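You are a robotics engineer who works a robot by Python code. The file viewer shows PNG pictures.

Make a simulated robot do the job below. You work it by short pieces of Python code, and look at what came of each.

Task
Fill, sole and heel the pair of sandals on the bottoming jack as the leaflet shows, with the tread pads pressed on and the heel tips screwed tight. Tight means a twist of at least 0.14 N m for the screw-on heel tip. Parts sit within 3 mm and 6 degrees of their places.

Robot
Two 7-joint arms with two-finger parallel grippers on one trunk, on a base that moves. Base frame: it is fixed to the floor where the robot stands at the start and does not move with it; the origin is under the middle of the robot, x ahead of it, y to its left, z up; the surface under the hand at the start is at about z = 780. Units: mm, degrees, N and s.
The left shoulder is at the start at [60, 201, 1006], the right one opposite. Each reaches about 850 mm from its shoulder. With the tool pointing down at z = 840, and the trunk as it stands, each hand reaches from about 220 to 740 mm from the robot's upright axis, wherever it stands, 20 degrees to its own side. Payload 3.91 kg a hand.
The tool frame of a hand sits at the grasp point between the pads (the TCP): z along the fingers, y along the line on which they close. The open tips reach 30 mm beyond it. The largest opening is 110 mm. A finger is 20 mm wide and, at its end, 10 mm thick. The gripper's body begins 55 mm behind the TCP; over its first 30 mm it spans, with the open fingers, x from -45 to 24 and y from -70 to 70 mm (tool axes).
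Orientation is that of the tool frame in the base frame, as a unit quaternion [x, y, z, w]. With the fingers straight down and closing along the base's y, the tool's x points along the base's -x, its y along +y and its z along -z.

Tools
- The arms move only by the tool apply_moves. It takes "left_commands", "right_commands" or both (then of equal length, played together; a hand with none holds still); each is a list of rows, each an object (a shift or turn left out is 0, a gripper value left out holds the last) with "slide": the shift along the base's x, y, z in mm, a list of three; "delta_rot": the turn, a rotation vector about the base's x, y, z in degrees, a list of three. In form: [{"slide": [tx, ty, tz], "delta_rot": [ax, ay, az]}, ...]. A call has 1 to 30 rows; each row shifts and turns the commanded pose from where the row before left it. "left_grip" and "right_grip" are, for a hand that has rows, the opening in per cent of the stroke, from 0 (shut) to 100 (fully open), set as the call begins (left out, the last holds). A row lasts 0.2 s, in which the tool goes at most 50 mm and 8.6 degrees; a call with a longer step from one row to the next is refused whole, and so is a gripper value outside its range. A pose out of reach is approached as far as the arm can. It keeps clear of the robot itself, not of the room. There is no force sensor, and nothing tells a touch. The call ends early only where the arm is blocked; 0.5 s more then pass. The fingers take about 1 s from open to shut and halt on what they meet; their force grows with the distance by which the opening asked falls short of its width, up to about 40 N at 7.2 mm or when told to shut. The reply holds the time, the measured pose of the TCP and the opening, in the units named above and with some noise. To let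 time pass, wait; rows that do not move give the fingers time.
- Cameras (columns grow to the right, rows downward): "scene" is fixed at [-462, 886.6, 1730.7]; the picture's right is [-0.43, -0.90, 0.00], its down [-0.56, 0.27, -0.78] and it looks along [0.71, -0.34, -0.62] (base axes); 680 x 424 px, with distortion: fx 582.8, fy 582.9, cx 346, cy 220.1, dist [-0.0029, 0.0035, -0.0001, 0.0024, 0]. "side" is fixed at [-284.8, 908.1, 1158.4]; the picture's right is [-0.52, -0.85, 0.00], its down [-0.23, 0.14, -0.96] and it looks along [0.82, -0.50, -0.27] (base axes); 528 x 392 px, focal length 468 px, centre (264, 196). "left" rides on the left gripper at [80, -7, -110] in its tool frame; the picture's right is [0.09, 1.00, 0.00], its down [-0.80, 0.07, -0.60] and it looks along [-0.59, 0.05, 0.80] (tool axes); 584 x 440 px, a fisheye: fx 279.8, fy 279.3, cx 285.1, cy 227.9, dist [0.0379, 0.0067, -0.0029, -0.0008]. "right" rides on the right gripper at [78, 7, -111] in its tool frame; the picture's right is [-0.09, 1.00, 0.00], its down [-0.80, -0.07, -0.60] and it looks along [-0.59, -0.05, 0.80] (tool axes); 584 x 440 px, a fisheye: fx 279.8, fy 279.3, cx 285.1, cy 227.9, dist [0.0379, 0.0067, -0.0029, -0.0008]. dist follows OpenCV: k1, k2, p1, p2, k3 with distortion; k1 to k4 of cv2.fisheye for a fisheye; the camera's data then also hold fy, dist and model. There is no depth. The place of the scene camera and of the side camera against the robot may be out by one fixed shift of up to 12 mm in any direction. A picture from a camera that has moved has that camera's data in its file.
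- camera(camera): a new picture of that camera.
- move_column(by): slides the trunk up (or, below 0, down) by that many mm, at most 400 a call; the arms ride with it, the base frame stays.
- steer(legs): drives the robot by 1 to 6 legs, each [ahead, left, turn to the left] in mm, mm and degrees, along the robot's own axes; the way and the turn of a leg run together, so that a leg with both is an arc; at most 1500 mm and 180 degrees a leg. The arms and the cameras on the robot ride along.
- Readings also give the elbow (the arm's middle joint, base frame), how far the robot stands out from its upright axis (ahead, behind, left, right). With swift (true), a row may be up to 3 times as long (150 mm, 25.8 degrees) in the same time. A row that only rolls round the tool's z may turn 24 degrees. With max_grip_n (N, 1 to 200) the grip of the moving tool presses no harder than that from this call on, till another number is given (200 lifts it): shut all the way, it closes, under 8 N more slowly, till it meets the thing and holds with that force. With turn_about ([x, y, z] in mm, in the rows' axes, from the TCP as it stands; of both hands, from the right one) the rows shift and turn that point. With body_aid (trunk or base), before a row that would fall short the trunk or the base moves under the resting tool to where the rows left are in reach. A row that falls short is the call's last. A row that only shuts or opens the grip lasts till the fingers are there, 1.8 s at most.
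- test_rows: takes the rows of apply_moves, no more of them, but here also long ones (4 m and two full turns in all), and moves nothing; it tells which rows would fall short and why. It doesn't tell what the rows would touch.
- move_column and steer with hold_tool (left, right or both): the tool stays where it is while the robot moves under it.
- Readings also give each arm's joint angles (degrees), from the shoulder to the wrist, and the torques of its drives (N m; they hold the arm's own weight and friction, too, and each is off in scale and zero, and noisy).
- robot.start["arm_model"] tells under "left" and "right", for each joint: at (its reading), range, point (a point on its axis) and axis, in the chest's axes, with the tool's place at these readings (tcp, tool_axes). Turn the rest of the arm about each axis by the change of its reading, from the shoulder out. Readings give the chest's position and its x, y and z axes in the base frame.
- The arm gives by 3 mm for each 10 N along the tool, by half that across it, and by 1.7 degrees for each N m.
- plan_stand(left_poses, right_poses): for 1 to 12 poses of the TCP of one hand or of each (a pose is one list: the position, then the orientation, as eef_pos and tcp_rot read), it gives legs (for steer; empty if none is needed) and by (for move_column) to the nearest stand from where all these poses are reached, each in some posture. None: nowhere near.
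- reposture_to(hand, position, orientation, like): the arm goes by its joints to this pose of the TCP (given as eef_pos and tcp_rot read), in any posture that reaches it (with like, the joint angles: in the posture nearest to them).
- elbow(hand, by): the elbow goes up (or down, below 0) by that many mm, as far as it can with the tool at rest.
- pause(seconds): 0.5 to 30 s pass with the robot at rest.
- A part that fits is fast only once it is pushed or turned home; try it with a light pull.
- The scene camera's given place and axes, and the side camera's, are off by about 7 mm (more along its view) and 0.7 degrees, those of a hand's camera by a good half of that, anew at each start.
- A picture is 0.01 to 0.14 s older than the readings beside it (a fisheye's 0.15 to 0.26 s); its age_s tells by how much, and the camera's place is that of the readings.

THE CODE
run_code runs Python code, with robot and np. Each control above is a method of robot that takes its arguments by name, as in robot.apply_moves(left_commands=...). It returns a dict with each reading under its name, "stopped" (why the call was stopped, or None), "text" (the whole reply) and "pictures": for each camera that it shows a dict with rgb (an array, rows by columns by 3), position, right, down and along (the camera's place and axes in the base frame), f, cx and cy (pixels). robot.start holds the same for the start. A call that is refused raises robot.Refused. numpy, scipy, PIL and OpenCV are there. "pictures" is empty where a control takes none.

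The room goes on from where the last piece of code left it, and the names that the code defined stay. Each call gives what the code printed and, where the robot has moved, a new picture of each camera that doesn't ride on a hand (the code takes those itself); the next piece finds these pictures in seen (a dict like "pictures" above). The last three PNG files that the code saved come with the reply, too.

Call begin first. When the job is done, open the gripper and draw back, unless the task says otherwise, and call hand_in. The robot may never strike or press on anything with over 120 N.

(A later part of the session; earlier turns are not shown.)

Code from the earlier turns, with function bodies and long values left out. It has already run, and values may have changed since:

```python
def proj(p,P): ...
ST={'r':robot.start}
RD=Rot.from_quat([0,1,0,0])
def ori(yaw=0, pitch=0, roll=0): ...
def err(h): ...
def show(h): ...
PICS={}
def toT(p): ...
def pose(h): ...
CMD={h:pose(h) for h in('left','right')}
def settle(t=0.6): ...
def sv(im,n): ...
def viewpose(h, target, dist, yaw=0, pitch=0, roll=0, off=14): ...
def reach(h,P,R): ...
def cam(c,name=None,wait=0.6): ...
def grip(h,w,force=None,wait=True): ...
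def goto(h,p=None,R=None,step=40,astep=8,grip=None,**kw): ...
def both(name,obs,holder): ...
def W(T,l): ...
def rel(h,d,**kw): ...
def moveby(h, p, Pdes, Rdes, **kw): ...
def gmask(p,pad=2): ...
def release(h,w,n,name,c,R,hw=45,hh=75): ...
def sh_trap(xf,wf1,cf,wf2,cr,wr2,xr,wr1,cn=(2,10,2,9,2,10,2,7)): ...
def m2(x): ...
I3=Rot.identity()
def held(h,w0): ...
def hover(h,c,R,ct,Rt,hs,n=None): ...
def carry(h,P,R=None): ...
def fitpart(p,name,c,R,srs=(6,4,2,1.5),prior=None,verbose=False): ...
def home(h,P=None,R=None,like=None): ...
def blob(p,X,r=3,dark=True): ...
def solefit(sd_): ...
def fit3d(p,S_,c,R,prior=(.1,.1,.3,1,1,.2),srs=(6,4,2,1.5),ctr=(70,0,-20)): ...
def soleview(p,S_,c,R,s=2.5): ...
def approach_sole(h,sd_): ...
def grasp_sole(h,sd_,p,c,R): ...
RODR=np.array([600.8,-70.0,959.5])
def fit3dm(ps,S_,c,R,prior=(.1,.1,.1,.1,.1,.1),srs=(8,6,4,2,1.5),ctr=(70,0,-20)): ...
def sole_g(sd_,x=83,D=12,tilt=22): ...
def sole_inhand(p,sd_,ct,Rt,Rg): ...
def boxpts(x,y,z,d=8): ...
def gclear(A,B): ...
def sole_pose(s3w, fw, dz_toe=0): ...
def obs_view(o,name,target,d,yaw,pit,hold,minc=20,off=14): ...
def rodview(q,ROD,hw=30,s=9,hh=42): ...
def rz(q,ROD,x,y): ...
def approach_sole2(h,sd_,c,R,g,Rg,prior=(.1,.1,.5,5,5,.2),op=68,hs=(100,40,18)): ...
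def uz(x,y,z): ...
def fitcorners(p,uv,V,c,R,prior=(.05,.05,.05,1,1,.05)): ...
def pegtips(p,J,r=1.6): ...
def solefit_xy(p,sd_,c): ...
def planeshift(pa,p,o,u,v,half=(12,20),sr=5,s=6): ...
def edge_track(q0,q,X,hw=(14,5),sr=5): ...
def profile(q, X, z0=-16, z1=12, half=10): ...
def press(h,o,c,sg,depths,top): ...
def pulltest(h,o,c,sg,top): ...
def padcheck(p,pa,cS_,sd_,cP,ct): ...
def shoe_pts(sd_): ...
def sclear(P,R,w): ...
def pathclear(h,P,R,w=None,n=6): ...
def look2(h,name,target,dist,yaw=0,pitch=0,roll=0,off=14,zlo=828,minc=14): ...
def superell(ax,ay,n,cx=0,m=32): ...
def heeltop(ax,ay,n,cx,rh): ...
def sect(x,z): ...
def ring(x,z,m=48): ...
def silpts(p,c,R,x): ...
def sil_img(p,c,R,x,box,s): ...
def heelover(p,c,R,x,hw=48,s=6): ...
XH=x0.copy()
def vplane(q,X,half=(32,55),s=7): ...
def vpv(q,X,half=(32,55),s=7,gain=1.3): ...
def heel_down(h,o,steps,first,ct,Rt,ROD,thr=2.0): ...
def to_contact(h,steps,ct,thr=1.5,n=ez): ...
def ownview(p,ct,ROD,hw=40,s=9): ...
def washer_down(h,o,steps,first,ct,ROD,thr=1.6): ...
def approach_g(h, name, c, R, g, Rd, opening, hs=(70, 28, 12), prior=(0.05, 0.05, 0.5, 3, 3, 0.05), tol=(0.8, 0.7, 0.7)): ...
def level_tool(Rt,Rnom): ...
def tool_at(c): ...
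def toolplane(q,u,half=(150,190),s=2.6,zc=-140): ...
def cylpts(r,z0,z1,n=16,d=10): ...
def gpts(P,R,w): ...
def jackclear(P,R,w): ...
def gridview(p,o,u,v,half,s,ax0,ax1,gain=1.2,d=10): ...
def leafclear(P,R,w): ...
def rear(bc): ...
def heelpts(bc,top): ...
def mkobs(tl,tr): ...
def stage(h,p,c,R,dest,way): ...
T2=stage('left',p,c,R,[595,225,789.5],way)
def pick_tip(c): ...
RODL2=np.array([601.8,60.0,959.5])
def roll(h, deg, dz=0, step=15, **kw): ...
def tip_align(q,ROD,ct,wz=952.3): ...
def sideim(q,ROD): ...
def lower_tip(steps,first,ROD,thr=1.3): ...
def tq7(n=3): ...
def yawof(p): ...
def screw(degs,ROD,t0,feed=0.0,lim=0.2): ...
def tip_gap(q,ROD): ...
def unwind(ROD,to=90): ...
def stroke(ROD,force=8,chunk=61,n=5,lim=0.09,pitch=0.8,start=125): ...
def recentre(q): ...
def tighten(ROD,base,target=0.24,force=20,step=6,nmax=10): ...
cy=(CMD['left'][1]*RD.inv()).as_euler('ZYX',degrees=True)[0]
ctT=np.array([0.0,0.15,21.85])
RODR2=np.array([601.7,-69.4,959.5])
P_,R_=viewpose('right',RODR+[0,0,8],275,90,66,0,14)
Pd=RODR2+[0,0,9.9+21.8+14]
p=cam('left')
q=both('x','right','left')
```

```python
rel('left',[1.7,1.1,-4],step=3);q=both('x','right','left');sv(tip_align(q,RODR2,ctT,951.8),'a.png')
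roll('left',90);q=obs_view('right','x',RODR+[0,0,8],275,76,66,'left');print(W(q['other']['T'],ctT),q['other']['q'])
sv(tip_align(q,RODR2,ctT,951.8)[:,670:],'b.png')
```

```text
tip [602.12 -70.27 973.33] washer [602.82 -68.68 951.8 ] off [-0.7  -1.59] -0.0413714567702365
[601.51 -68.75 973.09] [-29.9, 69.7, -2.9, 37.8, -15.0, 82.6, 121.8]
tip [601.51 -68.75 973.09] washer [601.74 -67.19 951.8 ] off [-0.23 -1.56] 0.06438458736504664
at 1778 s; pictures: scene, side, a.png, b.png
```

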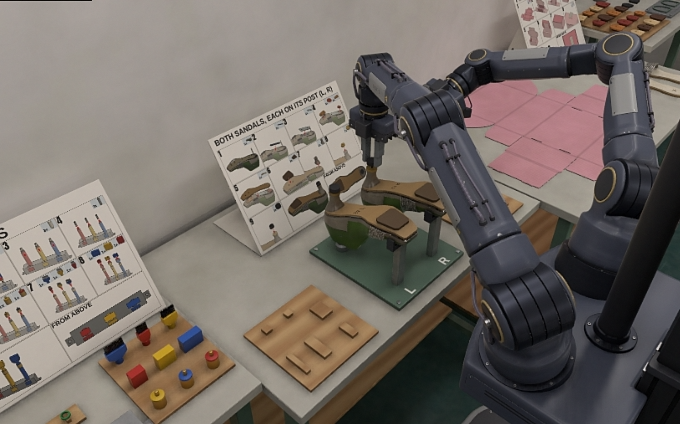

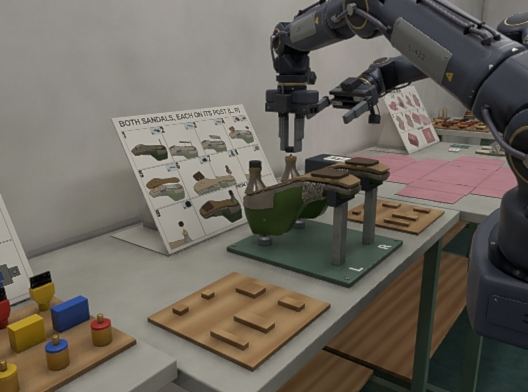

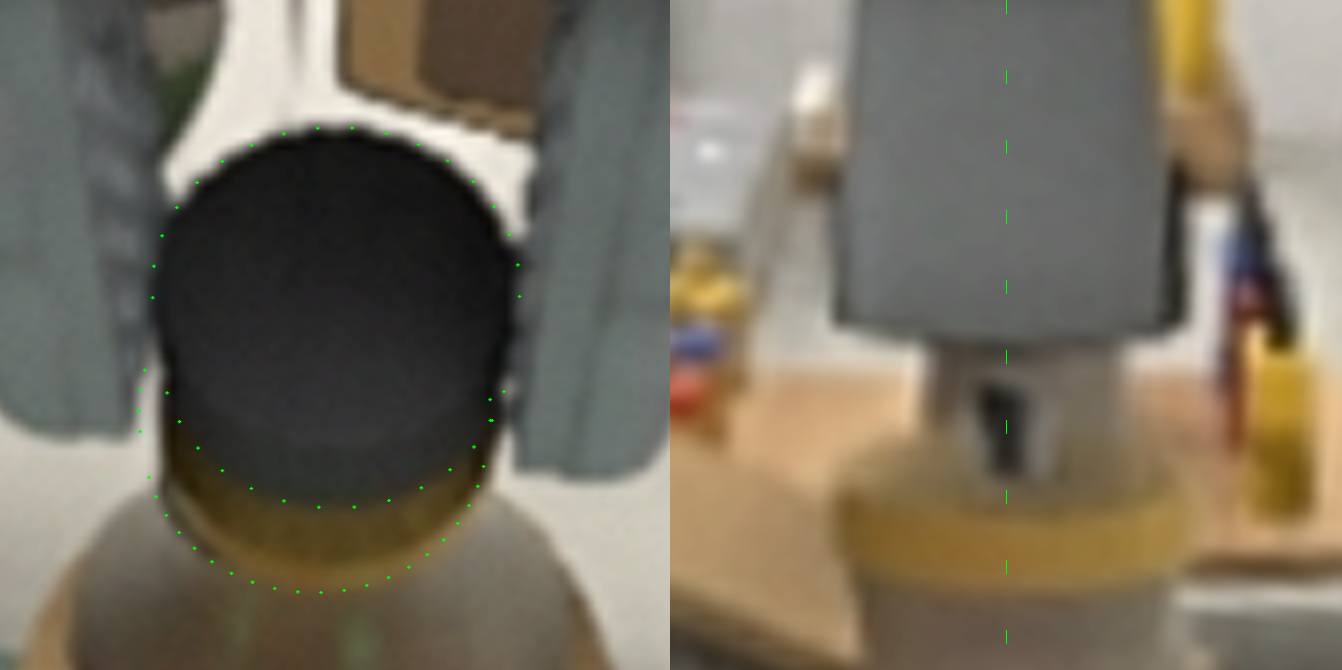

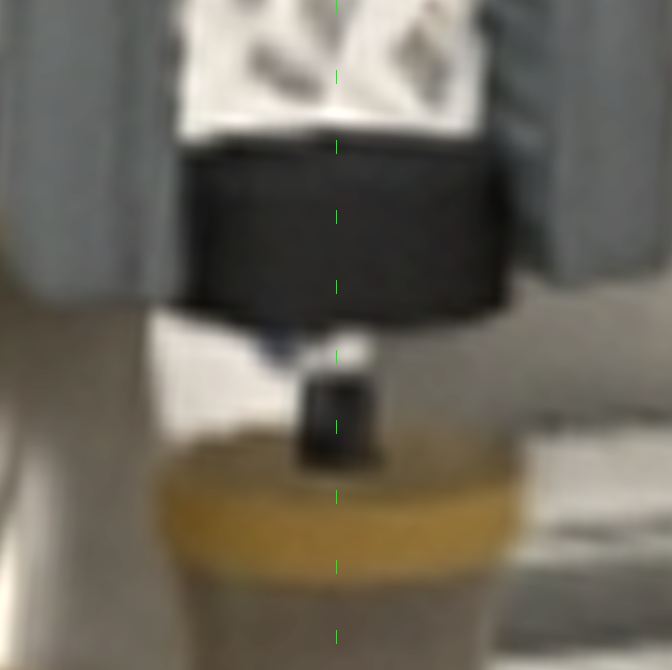

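```python
roll('left',30);print(ST['r']['left_joint angles'])
t0,q=lower_tip([2,1.5,1.2,1,1,1,1,1],[0.1,0.1,0],RODR2)
```

```text
[-31.4, 69.6, -7.9, 38.1, -10.5, 81.9, 150.4]
[602.18 -70.98 970.87] cmd z 970.4 [ 0.45  0.51  0.55 -0.22  0.08  0.01  0.01] 24.9
[602.37 -69.16 969.95] cmd z 968.9 [ 0.48  0.71  0.33 -0.21  0.07  0.04  0.02] 24.9
[600.81 -68.93 968.77] cmd z 967.7 [ 0.51  0.53  0.41 -0.08  0.06  0.03  0.03] 24.9
[601.18 -70.18 966.78] cmd z 966.7 [ 0.4   0.54  0.32 -0.03  0.06  0.16  0.01] 24.9
[601.2  -70.11 966.75] cmd z 965.7 [ 1.03  2.07  0.13  1.03 -0.07  0.26  0.  ] 24.9
at 1784 s; pictures: scene, side, a.png
```

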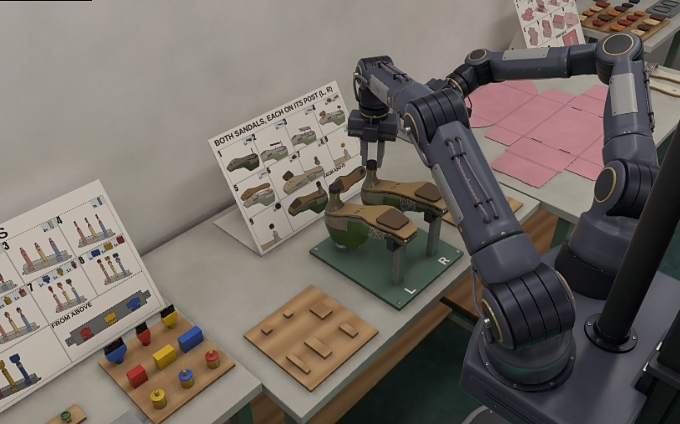

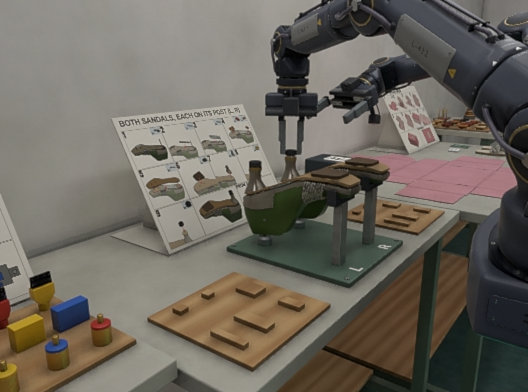

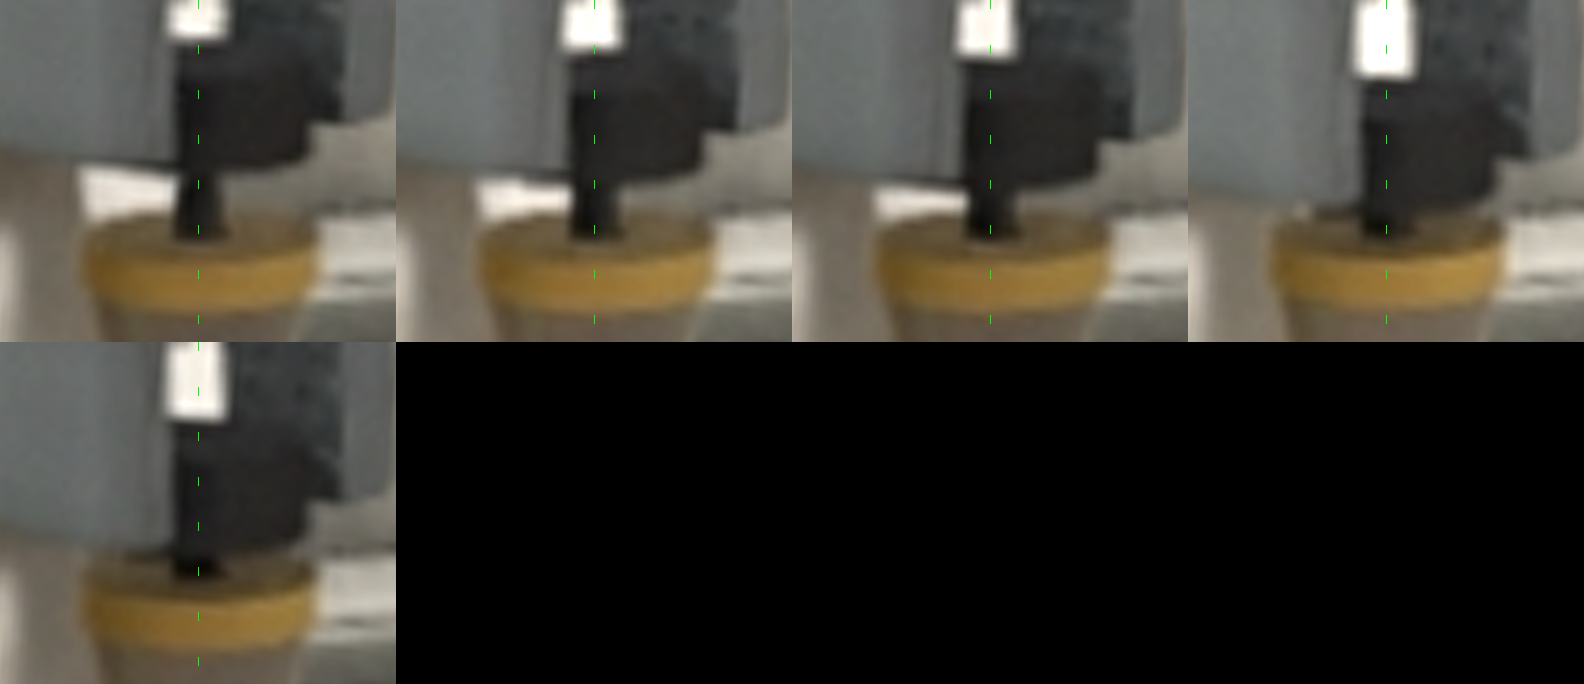

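```python
q,t7=screw([-44,-60,-60,-60,-60],RODR2,t0,feed=0.9)
```

```text
yaw 76.0 lag 0.02 [601.75 -70.13 966.74] cmd z 965.6 [ 1.3   2.    0.61  0.36 -0.04 -0.25] tq7 -0.060 24.9 109.1
yaw 15.9 lag -0.15 [600.77 -69.19 966.66] cmd z 965.4 [ 1.47  1.34  1.09  1.25 -0.02 -0.03] tq7 -0.025 24.9 51.2
yaw -44.0 lag -0.20 [602.03 -69.4  966.49] cmd z 965.3 [ 0.86  2.01  1.54  0.79 -0.08 -0.26] tq7 -0.040 24.9 -6.6
yaw -103.8 lag 0.27 [602.35 -68.81 966.57] cmd z 965.1 [0.32 0.06 2.02 1.29 0.01 0.28] tq7 -0.022 24.9 -64.4
yaw -164.0 lag 0.07 [602.14 -69.32 965.71] cmd z 965.0 [ 0.3   0.14  2.27  1.53 -0.03  0.32] tq7 -0.045 24.9 -122.6
at 1799 s; pictures: scene, side, a.png
```

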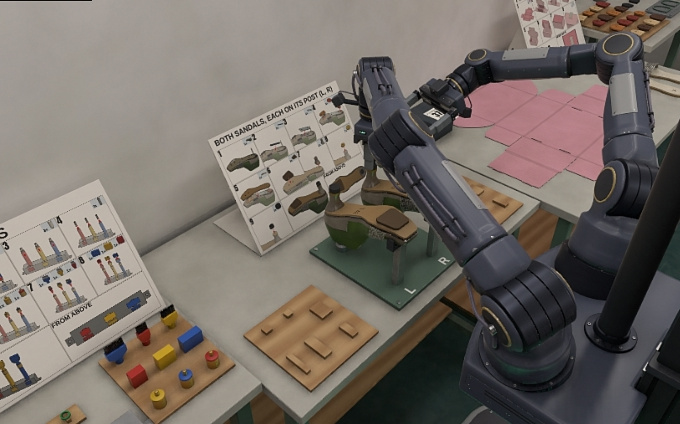

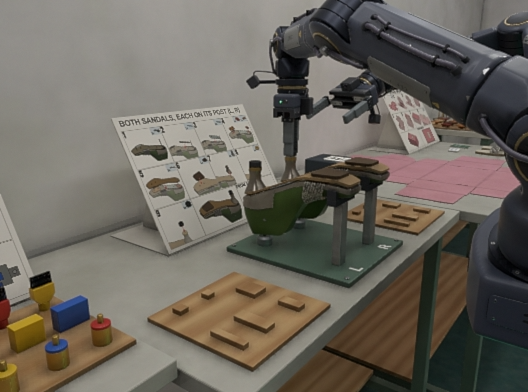

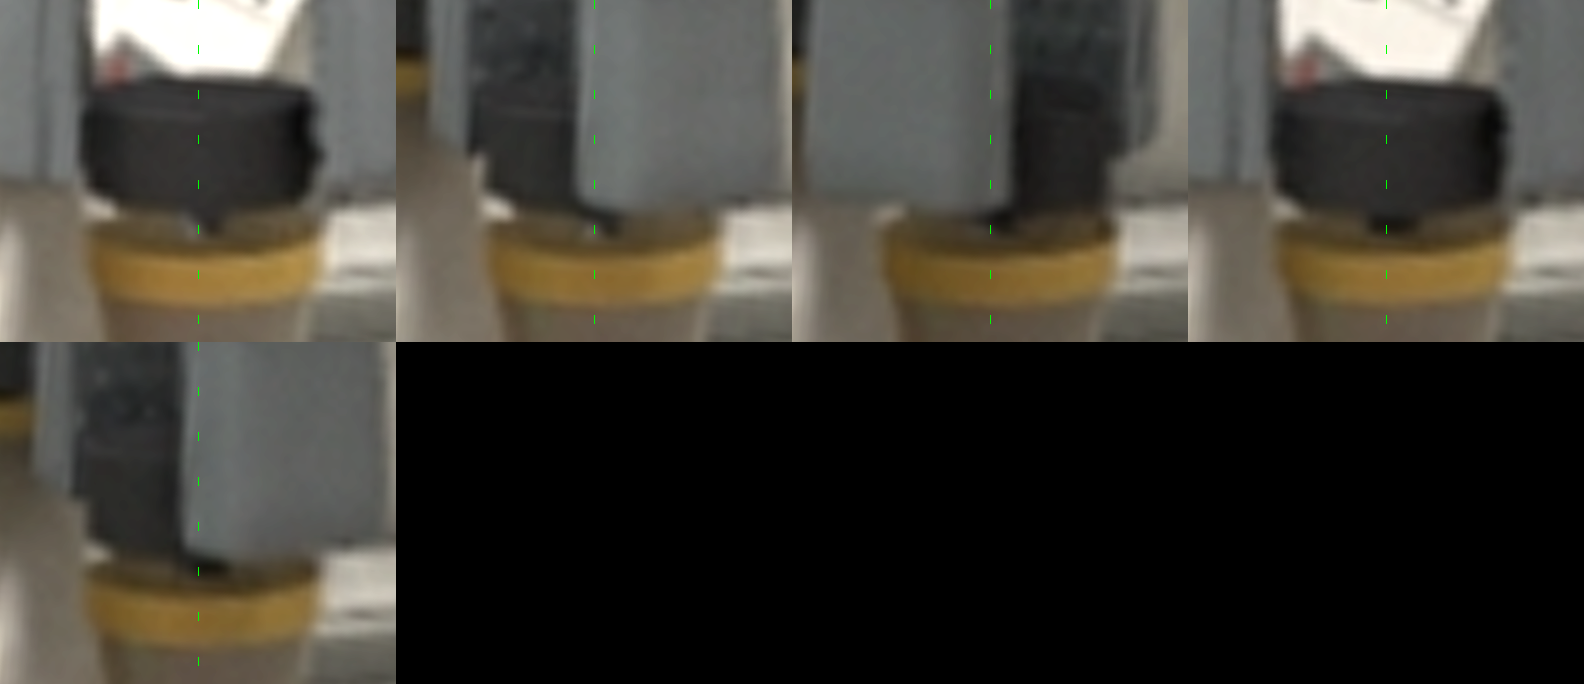

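```python
q=unwind(RODR2,76);recentre(q);ims=[vpv(q,RODR2,half=(24,22),s=10)]
for k in range(2):
    hit_=stroke(RODR2,start=120,chunk=60,n=5,pitch=0.9)
    if hit_: q=both('x','right','left');ims.append(vpv(q,RODR2,half=(24,22),s=10));break
    q=unwind(RODR2,76);recentre(q);ims.append(vpv(q,RODR2,half=(24,22),s=10))
sv(np.hstack(ims),'a.png')
```

```text
open: far top edge, washer lower edge, diff (np.float64(969.8), np.float64(944.8), np.float64(25.0)) [601.6  -69.63 965.47] [-28.5, 69.4, 0.9, 39.5, -18.5, 81.1, 109.5]
tip in tool [ 1.52 -0.38 21.85]
base -0.020 [-0.075, -0.065, -0.03, -0.05, -0.045] w 24.9 cmd z 964.2
open: far top edge, washer lower edge, diff (np.float64(969.0), np.float64(944.9), np.float64(24.1)) [600.24 -68.55 966.33] [-29.1, 69.6, -0.9, 39.2, -17.0, 81.3, 108.8]
tip in tool [ 0.91 -1.18 21.85]
base -0.040 [-0.05, -0.06, -0.04, -0.035, -0.015] w 24.9 cmd z 963.5
open: far top edge, washer lower edge, diff (np.float64(968.4), np.float64(944.9), np.float64(23.5)) [600.78 -70.33 965.1 ] [-29.2, 69.5, -1.1, 39.3, -16.8, 81.2, 108.8]
tip in tool [ 0.58 -1.45 21.85]
at 1844 s; pictures: scene, side, a.png
```

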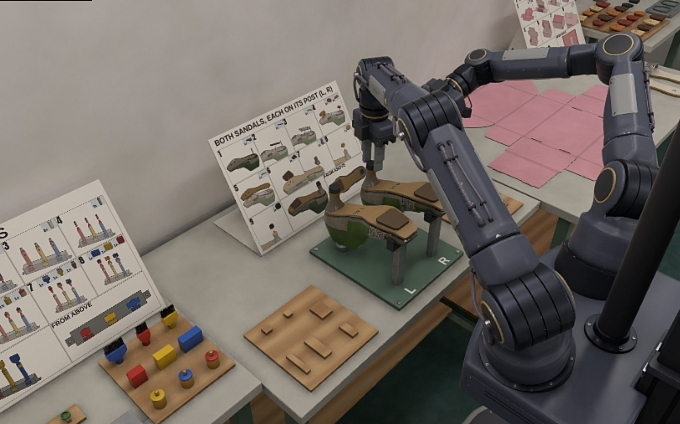

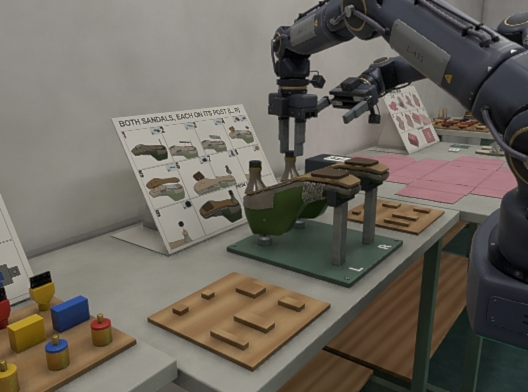

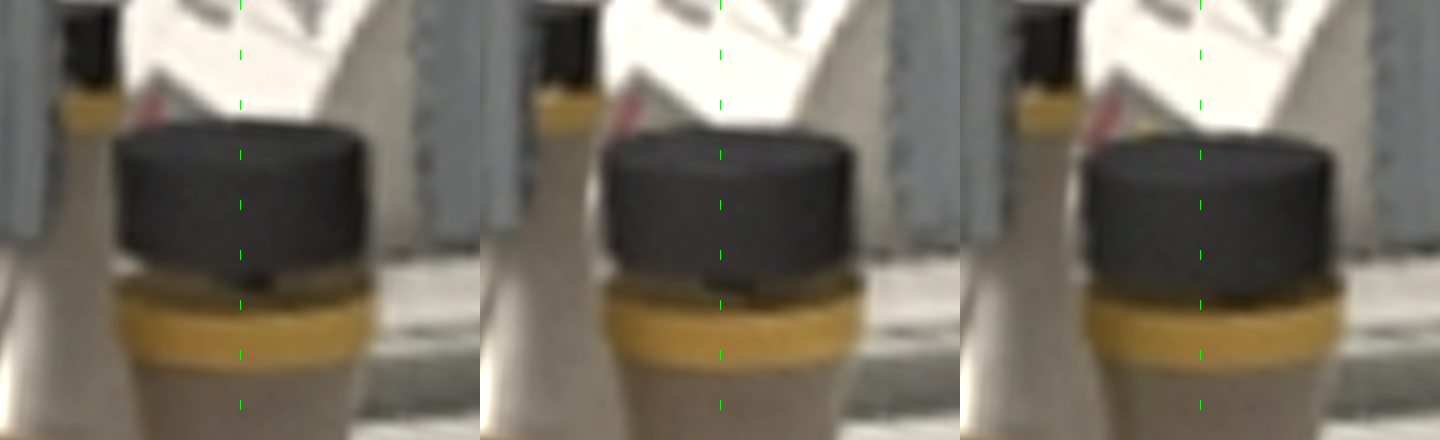

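```python
rel('left',[1.3,-0.3,-0.7]);ims=[]
for k in range(3):
    hit_=stroke(RODR2,start=120,chunk=43,n=7,pitch=0.9)
    if hit_: q=both('x','right','left');ims.append(vpv(q,RODR2,half=(24,22),s=10));print(yawof(q['other']),q['other']['q'],tip_gap(q,RODR2));break
    q=unwind(RODR2,76);recentre(q);ims.append(vpv(q,RODR2,half=(24,22),s=10))
sv(np.hstack(ims),'a.png')
```

```text
base -0.060 [-0.055, -0.05, -0.09, -0.055, -0.035, -0.04, -0.06] w 25.7 cmd z 962.0
open: far top edge, washer lower edge, diff (np.float64(967.6), np.float64(944.8), np.float64(22.8)) [603.34 -69.76 965.86] [-28.5, 70.4, 0.8, 37.7, -18.5, 82.3, 108.8]
tip in tool [ 1.67  1.15 21.85]
base -0.045 [-0.085, -0.085, -0.1, -0.015, -0.04, -0.16, -0.166] w 25.2 STOP
-137.97284219466812 [-20.6, 72.4, 27.4, 37.6, -43.4, 86.9, -97.6] (np.float64(966.7), np.float64(944.6), np.float64(22.1))
at 1886 s; pictures: scene, side, a.png
```

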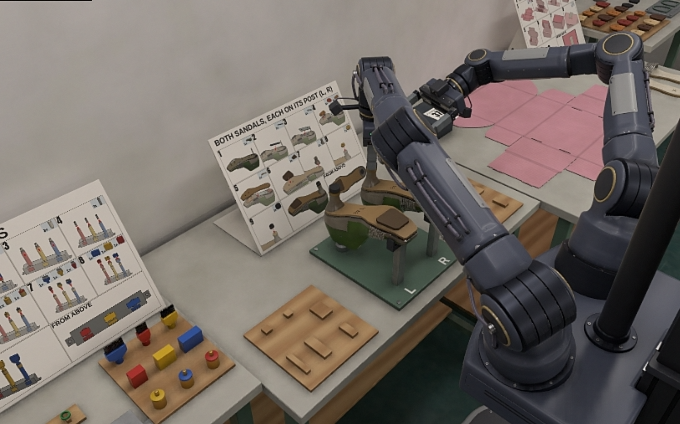

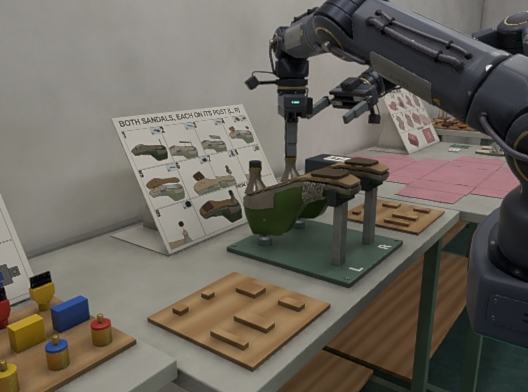

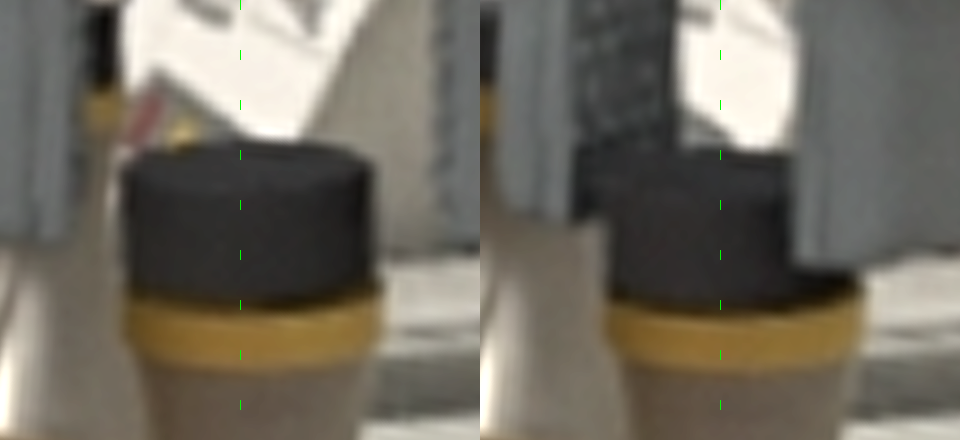

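```python
t=tighten(RODR2,-0.05,target=0.225,nmax=7)
```

```text
start -0.054 24.5
yaw -143.9 q7 -103.7 twist -0.123 lag 0.04 24.6 heel [0.1  0.26 1.  ] pad [ 0.44 -0.13  0.99]
yaw -149.8 q7 -109.0 twist -0.178 lag 0.20 24.7 heel [0.26 0.34 0.99] pad [ 0.94 -0.11  0.99]
yaw -156.0 q7 -114.9 twist -0.223 lag 0.05 24.8 heel [0.14 0.31 0.99] pad [ 0.64 -0.13  0.99]
yaw -161.8 q7 -120.4 twist -0.247 lag 0.17 24.8 heel [0.3  0.44 0.98] pad [ 0.86 -0.01  0.98]
at 1906 s; pictures: scene, side, a.png
```

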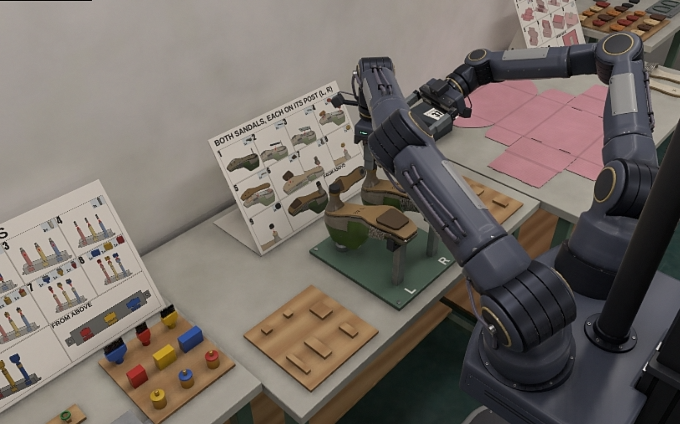

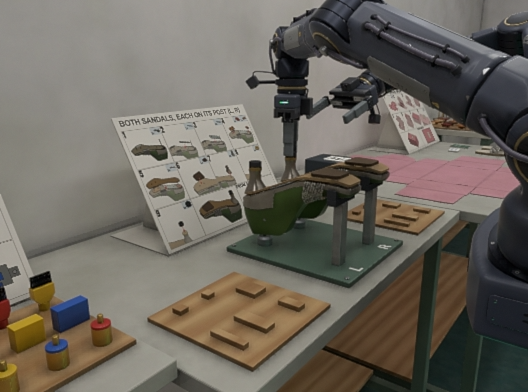

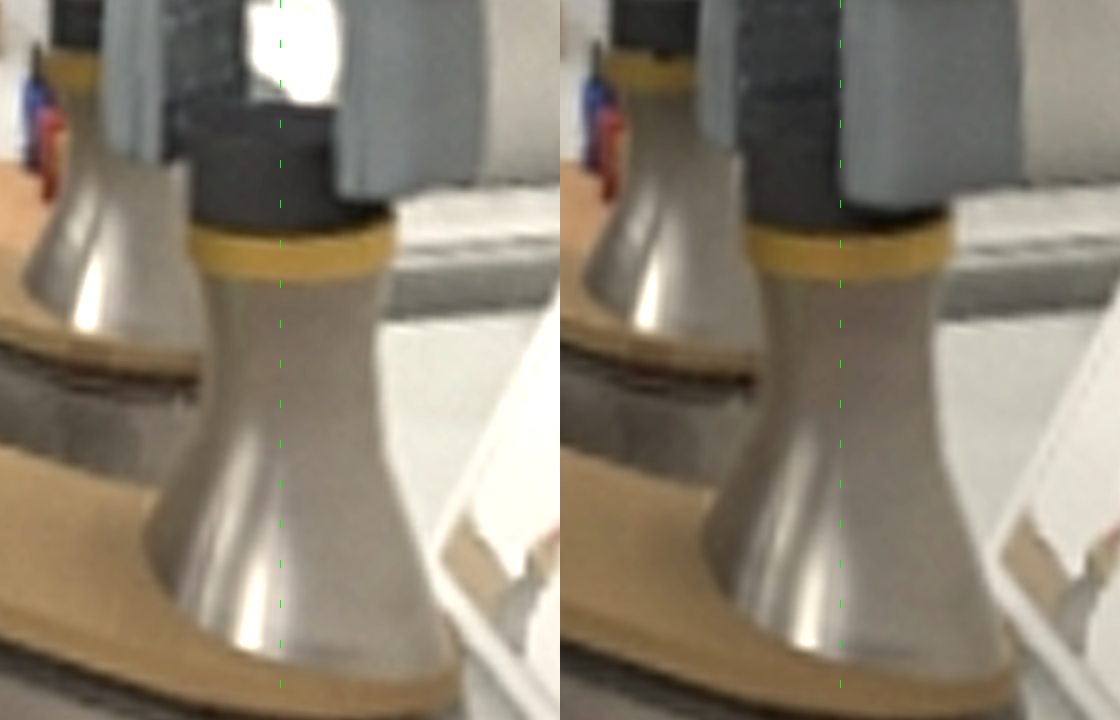

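```python
print(grip('left',38))
settle(0.8)
print(ST['r']['left_gripper_width'])
rel('left',[0,0,8],step=4)
rel('left',[0,0,24],step=10)
q=cam('right','rel1'); sv(q['rgb'],'a.png')
print(pose('left'))
```

```text
38.1
38.1
(array([ 602.08,  -68.99, 1018.2 ]), Rotation.from_matrix(array([[ 0.95,  0.3 ,  0.  ],
                            [ 0.3 , -0.95,  0.01],
                            [ 0.  , -0.  , -1.  ]])))
at 1909 s; pictures: scene, side, a.png
```

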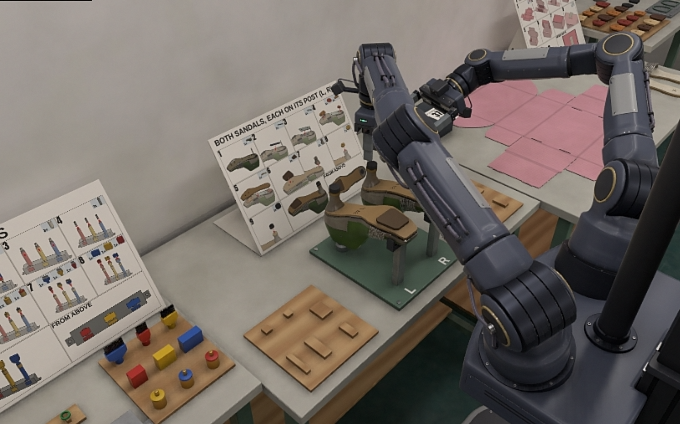

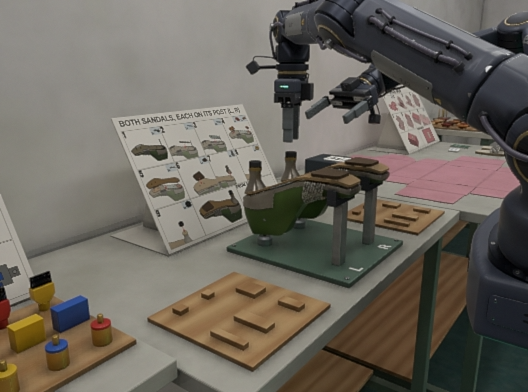

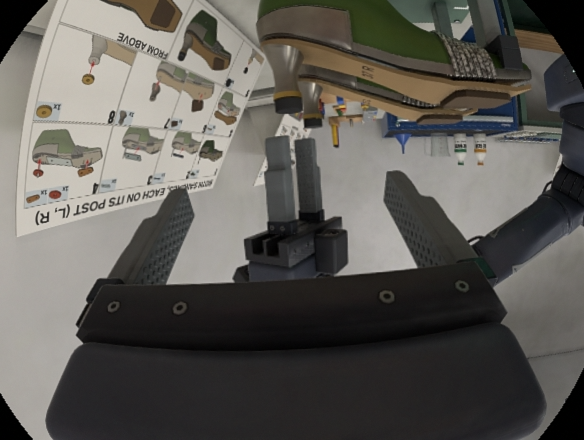

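```python
rel('left',[0,0,35],step=15)
q=cam('right','rel2')
im=q['rgb'][::-1,::-1]
import cv2
c=cv2.resize(np.ascontiguousarray(im[290:440,30:360]),None,fx=4,fy=4,interpolation=cv2.INTER_CUBIC)
sv(c,'a.png')
try:
    print('gap R',tip_gap(q,RODR2))
except Exception as e: print(e)
```

```text
gap R (np.float64(966.7), np.float64(944.7), np.float64(22.0))
at 1911 s; pictures: scene, side, a.png
```

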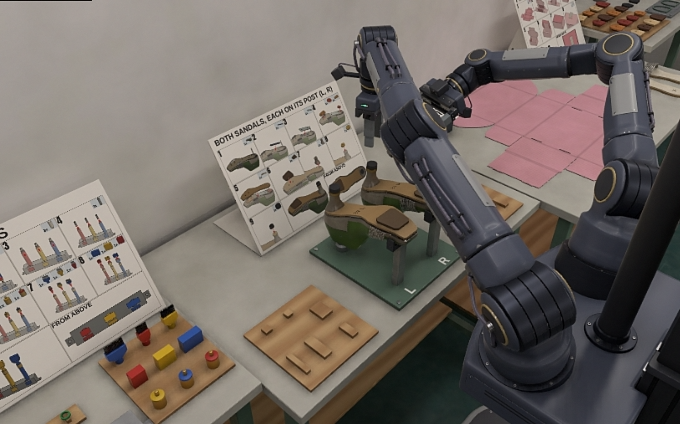

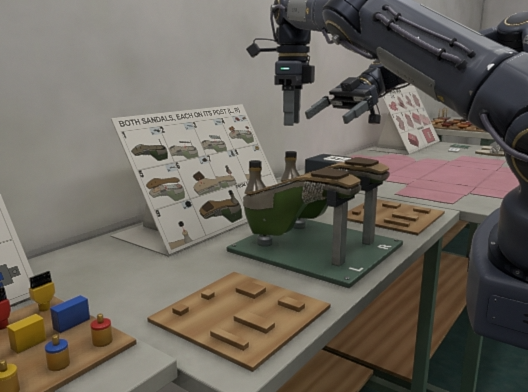

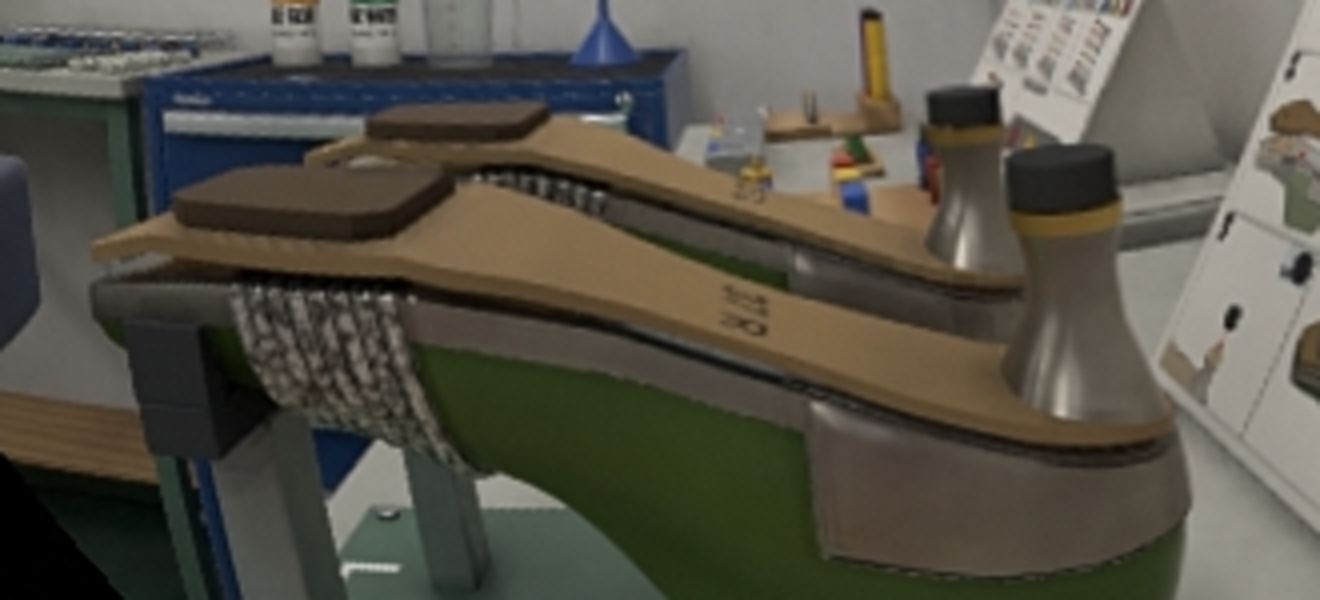

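```python
rel('right',[-40,-70,30])
print(ST['r']['left_joint angles'], ST['r']['right_joint angles'])
print(gclear((CMD['left'][0],CMD['left'][1],38),(CMD['right'][0],CMD['right'][1],110)))
for y in range(-162,1,18):
    print(y, gclear((CMD['left'][0]+[-40,0,0],ori(y,0),38),(CMD['right'][0],CMD['right'][1],110)), leafclear(CMD['left'][0]+[-40,0,0],ori(y,0),38))
```

```text
[-23.8, 71.2, 31.2, 28.1, -45.6, 96.8, -124.6] [58.9, 44.9, 56.0, 78.8, 11.7, 68.8, -96.7]
134.3974944478388
-162 128.7934356054704 230.134002229971
-144 136.28263479251572 224.18414902176758
-126 137.39400089979483 220.3922369624739
-108 138.2323370545509 219.12944482425863
-90 136.7618413919387 220.51938350000032
-72 130.69656858808406 219.12944482425863
-54 124.84241272350242 220.3922369624739
-36 127.3900969577185 224.18414902176758
-18 128.9504048326619 230.134002229971
0 125.48817994153532 237.65938350000033
at 1912 s; pictures: scene, side
```

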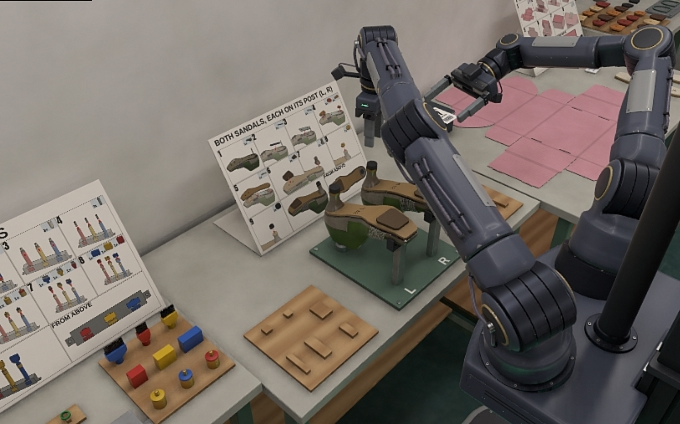

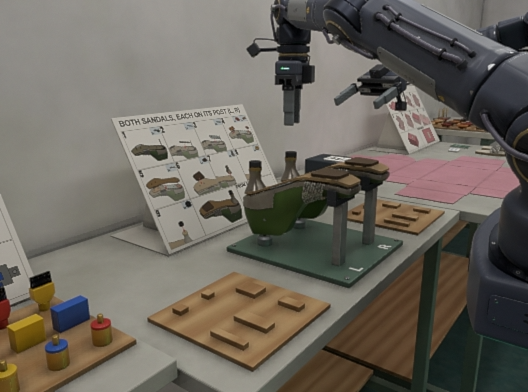

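```python
rel('left',[-50,40,10])
roll('left',162)
grip('left',110)
print(ST['r']['left_joint angles'])
P=CMD['left'][0]
goto('left',P,ori(0,0))
q=cam('left','fin_top'); sv(cv2.resize(q['rgb'],None,fx=2,fy=2,interpolation=cv2.INTER_CUBIC),'a.png')
print(pose('left'))
print([k for k in PICS.keys()][:80])
```

```text
[-27.3, 53.1, 6.1, 55.7, -21.9, 82.8, 36.5]
(array([ 551.66,  -30.63, 1063.7 ]), Rotation.from_matrix(array([[-1.  ,  0.  , -0.  ],
                            [ 0.  ,  1.  , -0.01],
                            [ 0.  , -0.01, -1.  ]])))
['leaf0', 'leafa', 'leafb', 'leafc', 'leafd', 'Lt0', 'Lt1', 'Lt2', 'Lt3', 'Lt4', 'Lt5', 'Lt6', 'Lt7', 'Lt8', 'Lc0', 'Lc1', 'Lc2', 'Lc3', 'Lc4', 'Lc5', 'Lc6', 'Lc7', 'Lc8', 'Lc9', 'Lc10', 'Lc11', 'Rc0', 'Rc1', 'Rc2', 'Rc3', 'Rc4', 'Rc5', 'Rc6', 'Rc7', 'Rc8', 'Rc9', 'Rc10', 'Rc11', 'Ls0', 'Ls1', 'Ls2', 'Ls3', 'Lh0', 'J0', 'J1', 'J2', 'J3', 'Rt0', 'Rt1', 'Rt2', 'Rt3', 'Rs0', 'Rs1', 'Rs2', 'Rs3', 'Rh0', 'gL0', 'gL1', 'gL2', 'gL3', 'gL4', 'gL5', 'uL0', 'uL1', 'uL2', 'uL3', 'sA', 'sB', 'sC', 'sD', 'sE', 'P0', 'P1', 'P2', 'P3', 'P4', 'P5', 'P6', 'gR0', 'gR1']
at 1918 s; pictures: scene, side, a.png
```

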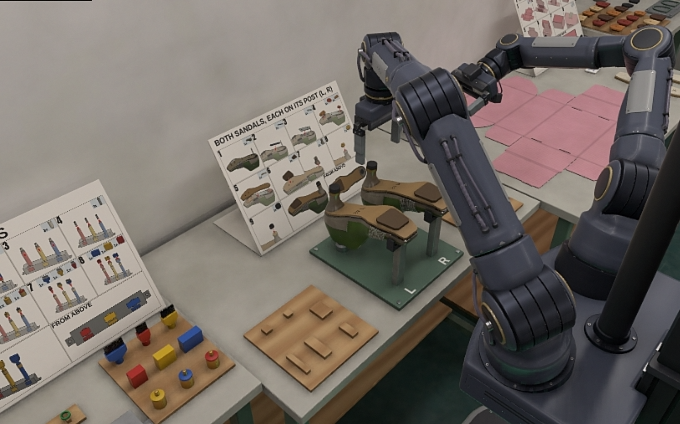

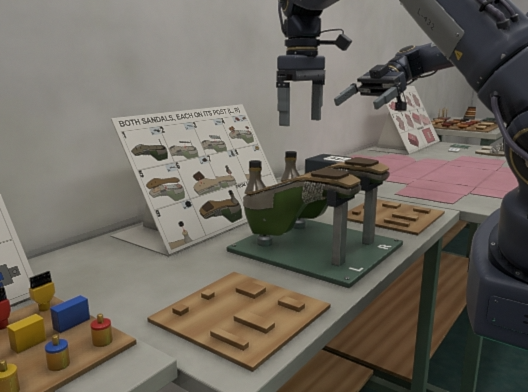

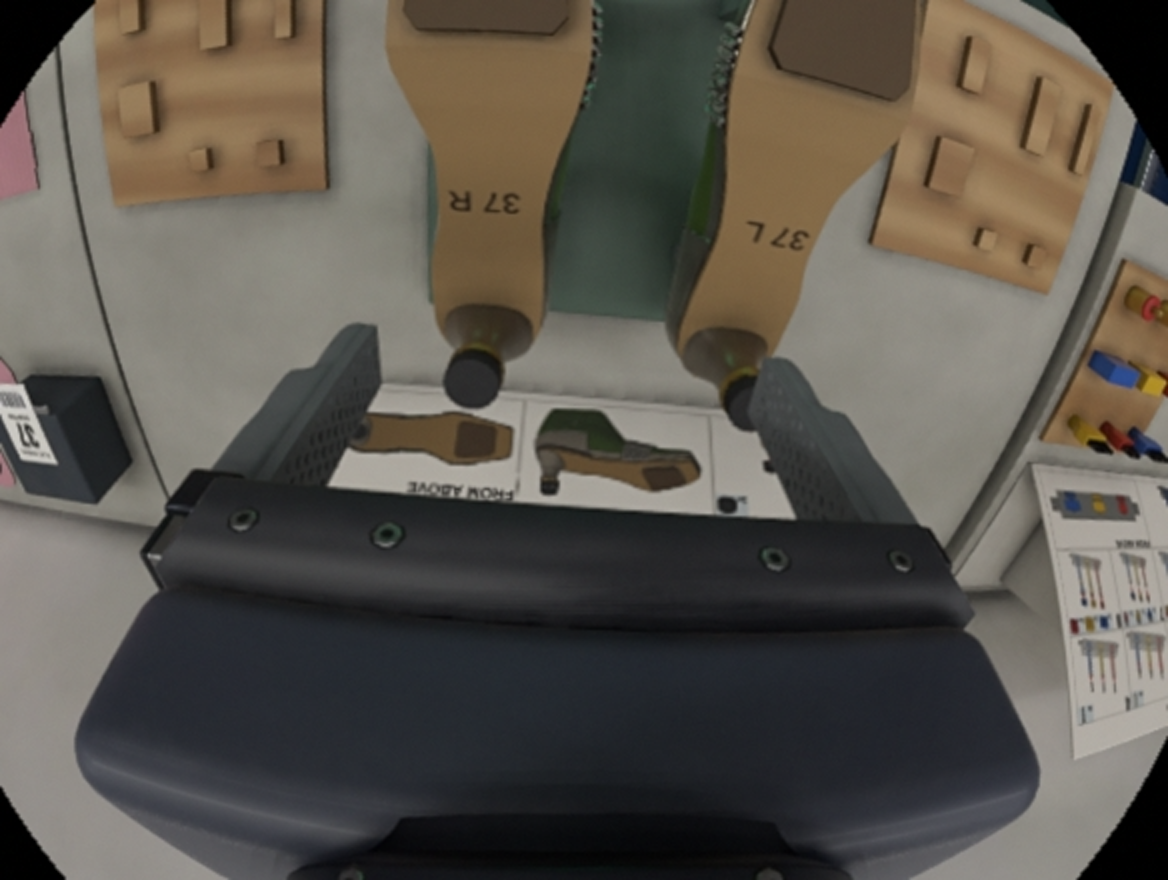

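```python
print(XH)
outs=[]
for nm,ROD in (('R',RODR2),('L',RODL2)):
    p=look2('left','fh'+nm,np.r_[ROD[:2],915],260,0,0,off=4)
    if p is None: continue
    print(CMD['left'][0], p['position'])
    outs.append(heelover(p,np.r_[ROD[:2],947.5],I3,XH))
sv(np.hstack(outs),'a.png')
```

```text
[12.4 11.4 10.6 10.3 10.8 12.4 14.3 16.  17.3 12.4 11.4 10.6 10.4 11.4 14.2 17.6 20.8 23.5  0.   0.   0.   0.   0.   0.   0.   0.   0.   1. ]
fhR [ 663.56  -62.4  1064.37] left hand would fall short: row 1 (row 1: joint 4 at its end (1 is at the shoulder); short by 35.0 mm and 0.0 degrees; no clear posture reaches the la
[ 663.66   67.   1064.37] [ 591.52   60.29 1181.1 ]
at 1920 s; pictures: scene, side, a.png
```

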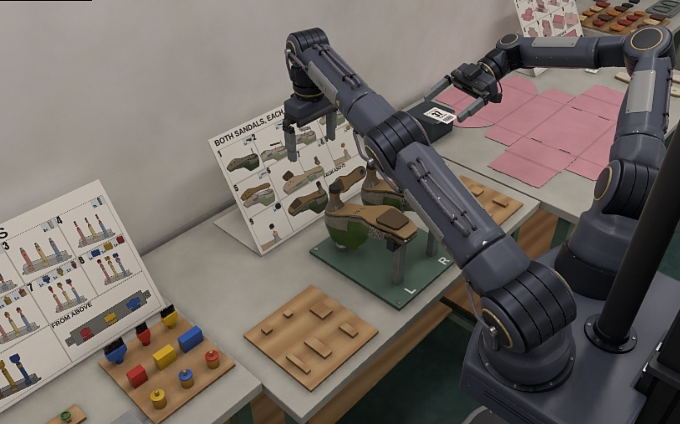

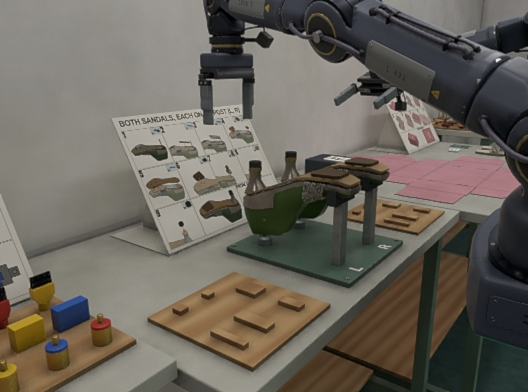

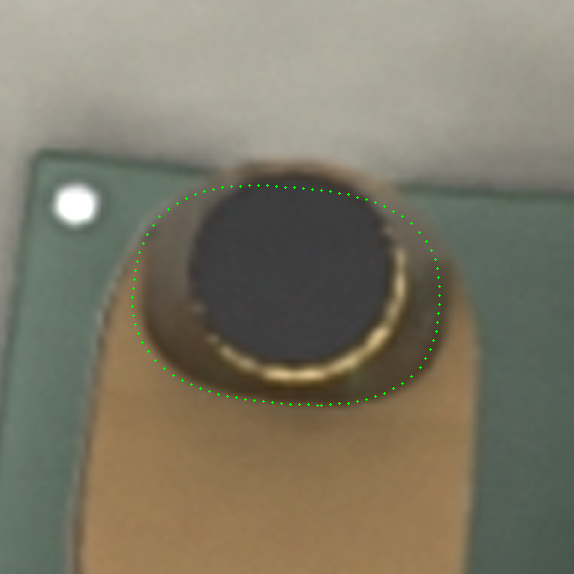

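```python
def topv(p,c,z,half=35,s=10,gain=1.6):
    aa=c[0]+half-np.arange(2*half*s)/s; bb=c[1]+half-np.arange(2*half*s)/s
    A,B=np.meshgrid(aa,bb,indexing='ij')
    uv=proj(p,np.c_[A.ravel(),B.ravel(),np.full(A.size,z)]).reshape(A.shape+(2,)).astype(np.float32)
    im=cv2.remap(p['rgb'],uv[...,0],uv[...,1],cv2.INTER_CUBIC)
    return np.clip(im.astype(float)*gain,0,255).astype(np.uint8)
outs=[]
for nm,ROD in (('L',RODL2),('R',RODR2)):
    p=look2('left','fh2'+nm,np.r_[ROD[:2],915],235,0,-14,off=18)
    if p is None:
        p=look2('left','fh2'+nm,np.r_[ROD[:2],915],235,0,14,off=18)
    if p is None: continue
    print(CMD['left'][0], p['position'])
    outs.append(topv(p,ROD,912))
sv(np.hstack(outs),'a.png')
```

```text
fh2L [ 636.42   67.   1023.34] left hand would fall short: row 1 (row 1: joint 4 at its end (1 is at the shoulder); short by 22.0 mm and 7.0 degrees; the last pose is in reach with 
[ 581.5    67.   1026.91] [ 481.57   60.26 1120.26]
fh2R [ 636.32  -62.4  1023.34] left hand would fall short: row 1 (row 1: joint 4 at its end (1 is at the shoulder); short by 34.0 mm and 6.0 degrees; no clear posture reaches the la
[ 581.4   -62.4  1026.91] [ 482.45  -69.93 1122.24]
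at 1924 s; pictures: scene, side, a.png
```

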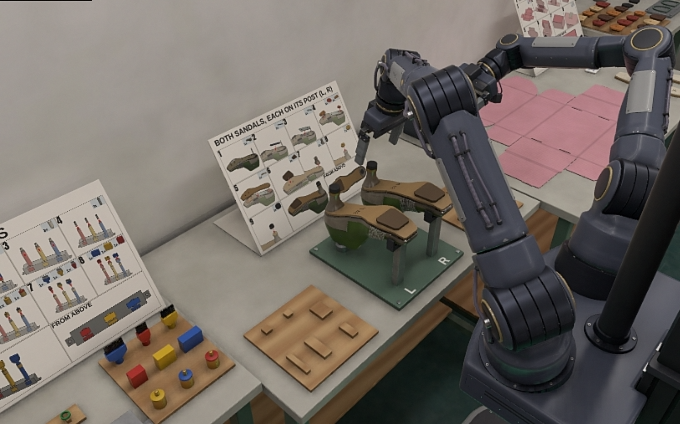

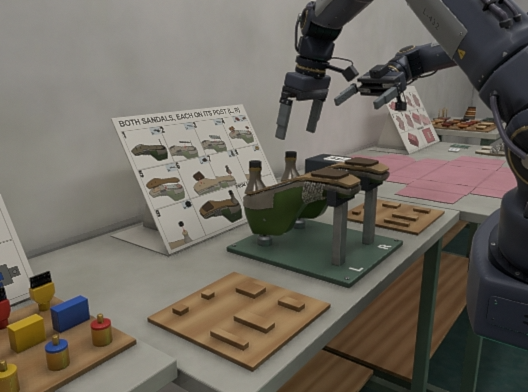

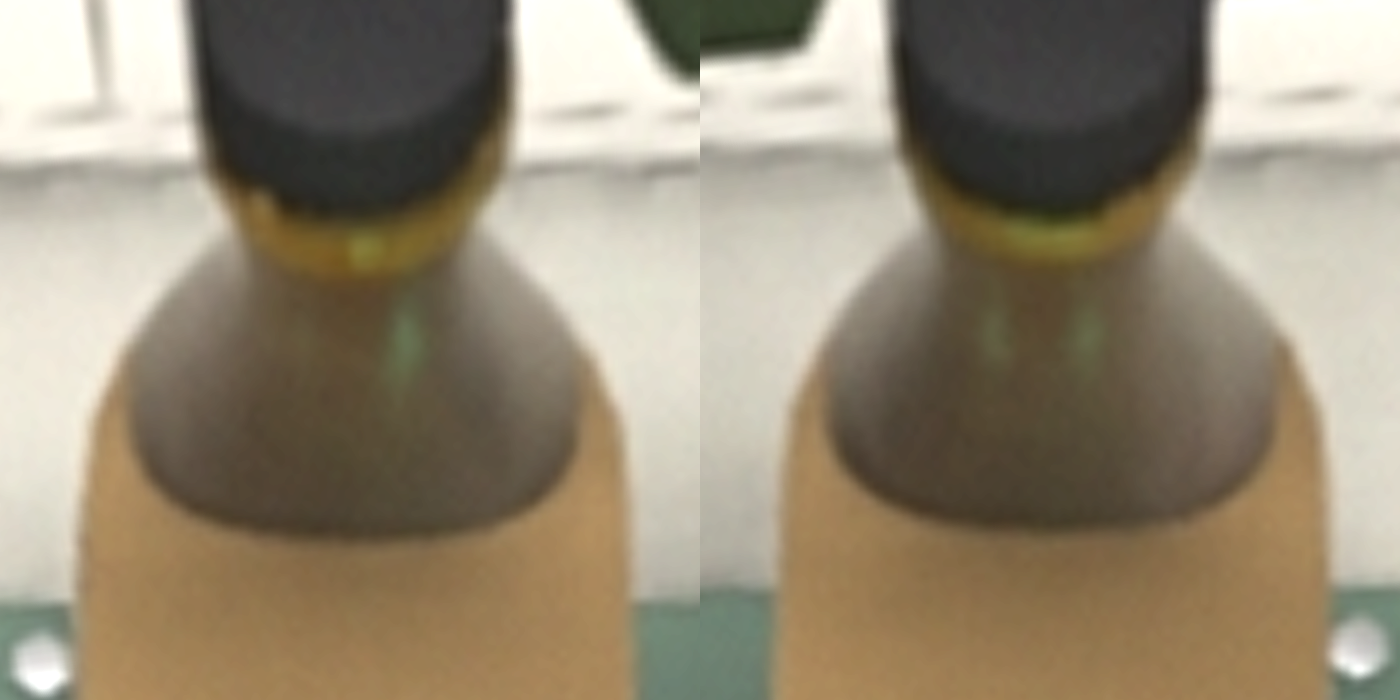

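```python
rel('left',[0,0,30])
outs=[]
for nm,c in (('R',[431,-70,964]),('L',[431,60,964])):
    p=look2('left','fp'+nm,c,230,0,0,off=14)
    if p is None: continue
    print(CMD['left'][0], p['position'])
    outs.append(topv(p,np.array(c)+[10,0,0],964.5,half=70,s=5,gain=1.4))
sv(np.hstack(outs),'a.png')
L=[PICS[k]['rgb'][::-1,::-1] for k in ('leafa','leafb','leafc','leafd')]
sv(cv2.resize(np.vstack([np.hstack(L[:2]),np.hstack(L[2:])]),None,fx=1.5,fy=1.5,interpolation=cv2.INTER_CUBIC),'b.png')
```

```text
[ 455.36  -63.   1077.17] [ 380.09  -68.43 1194.3 ]
[ 455.36   67.   1077.17] [ 381.09   60.43 1195.22]
at 1928 s; pictures: scene, side, a.png, b.png
```

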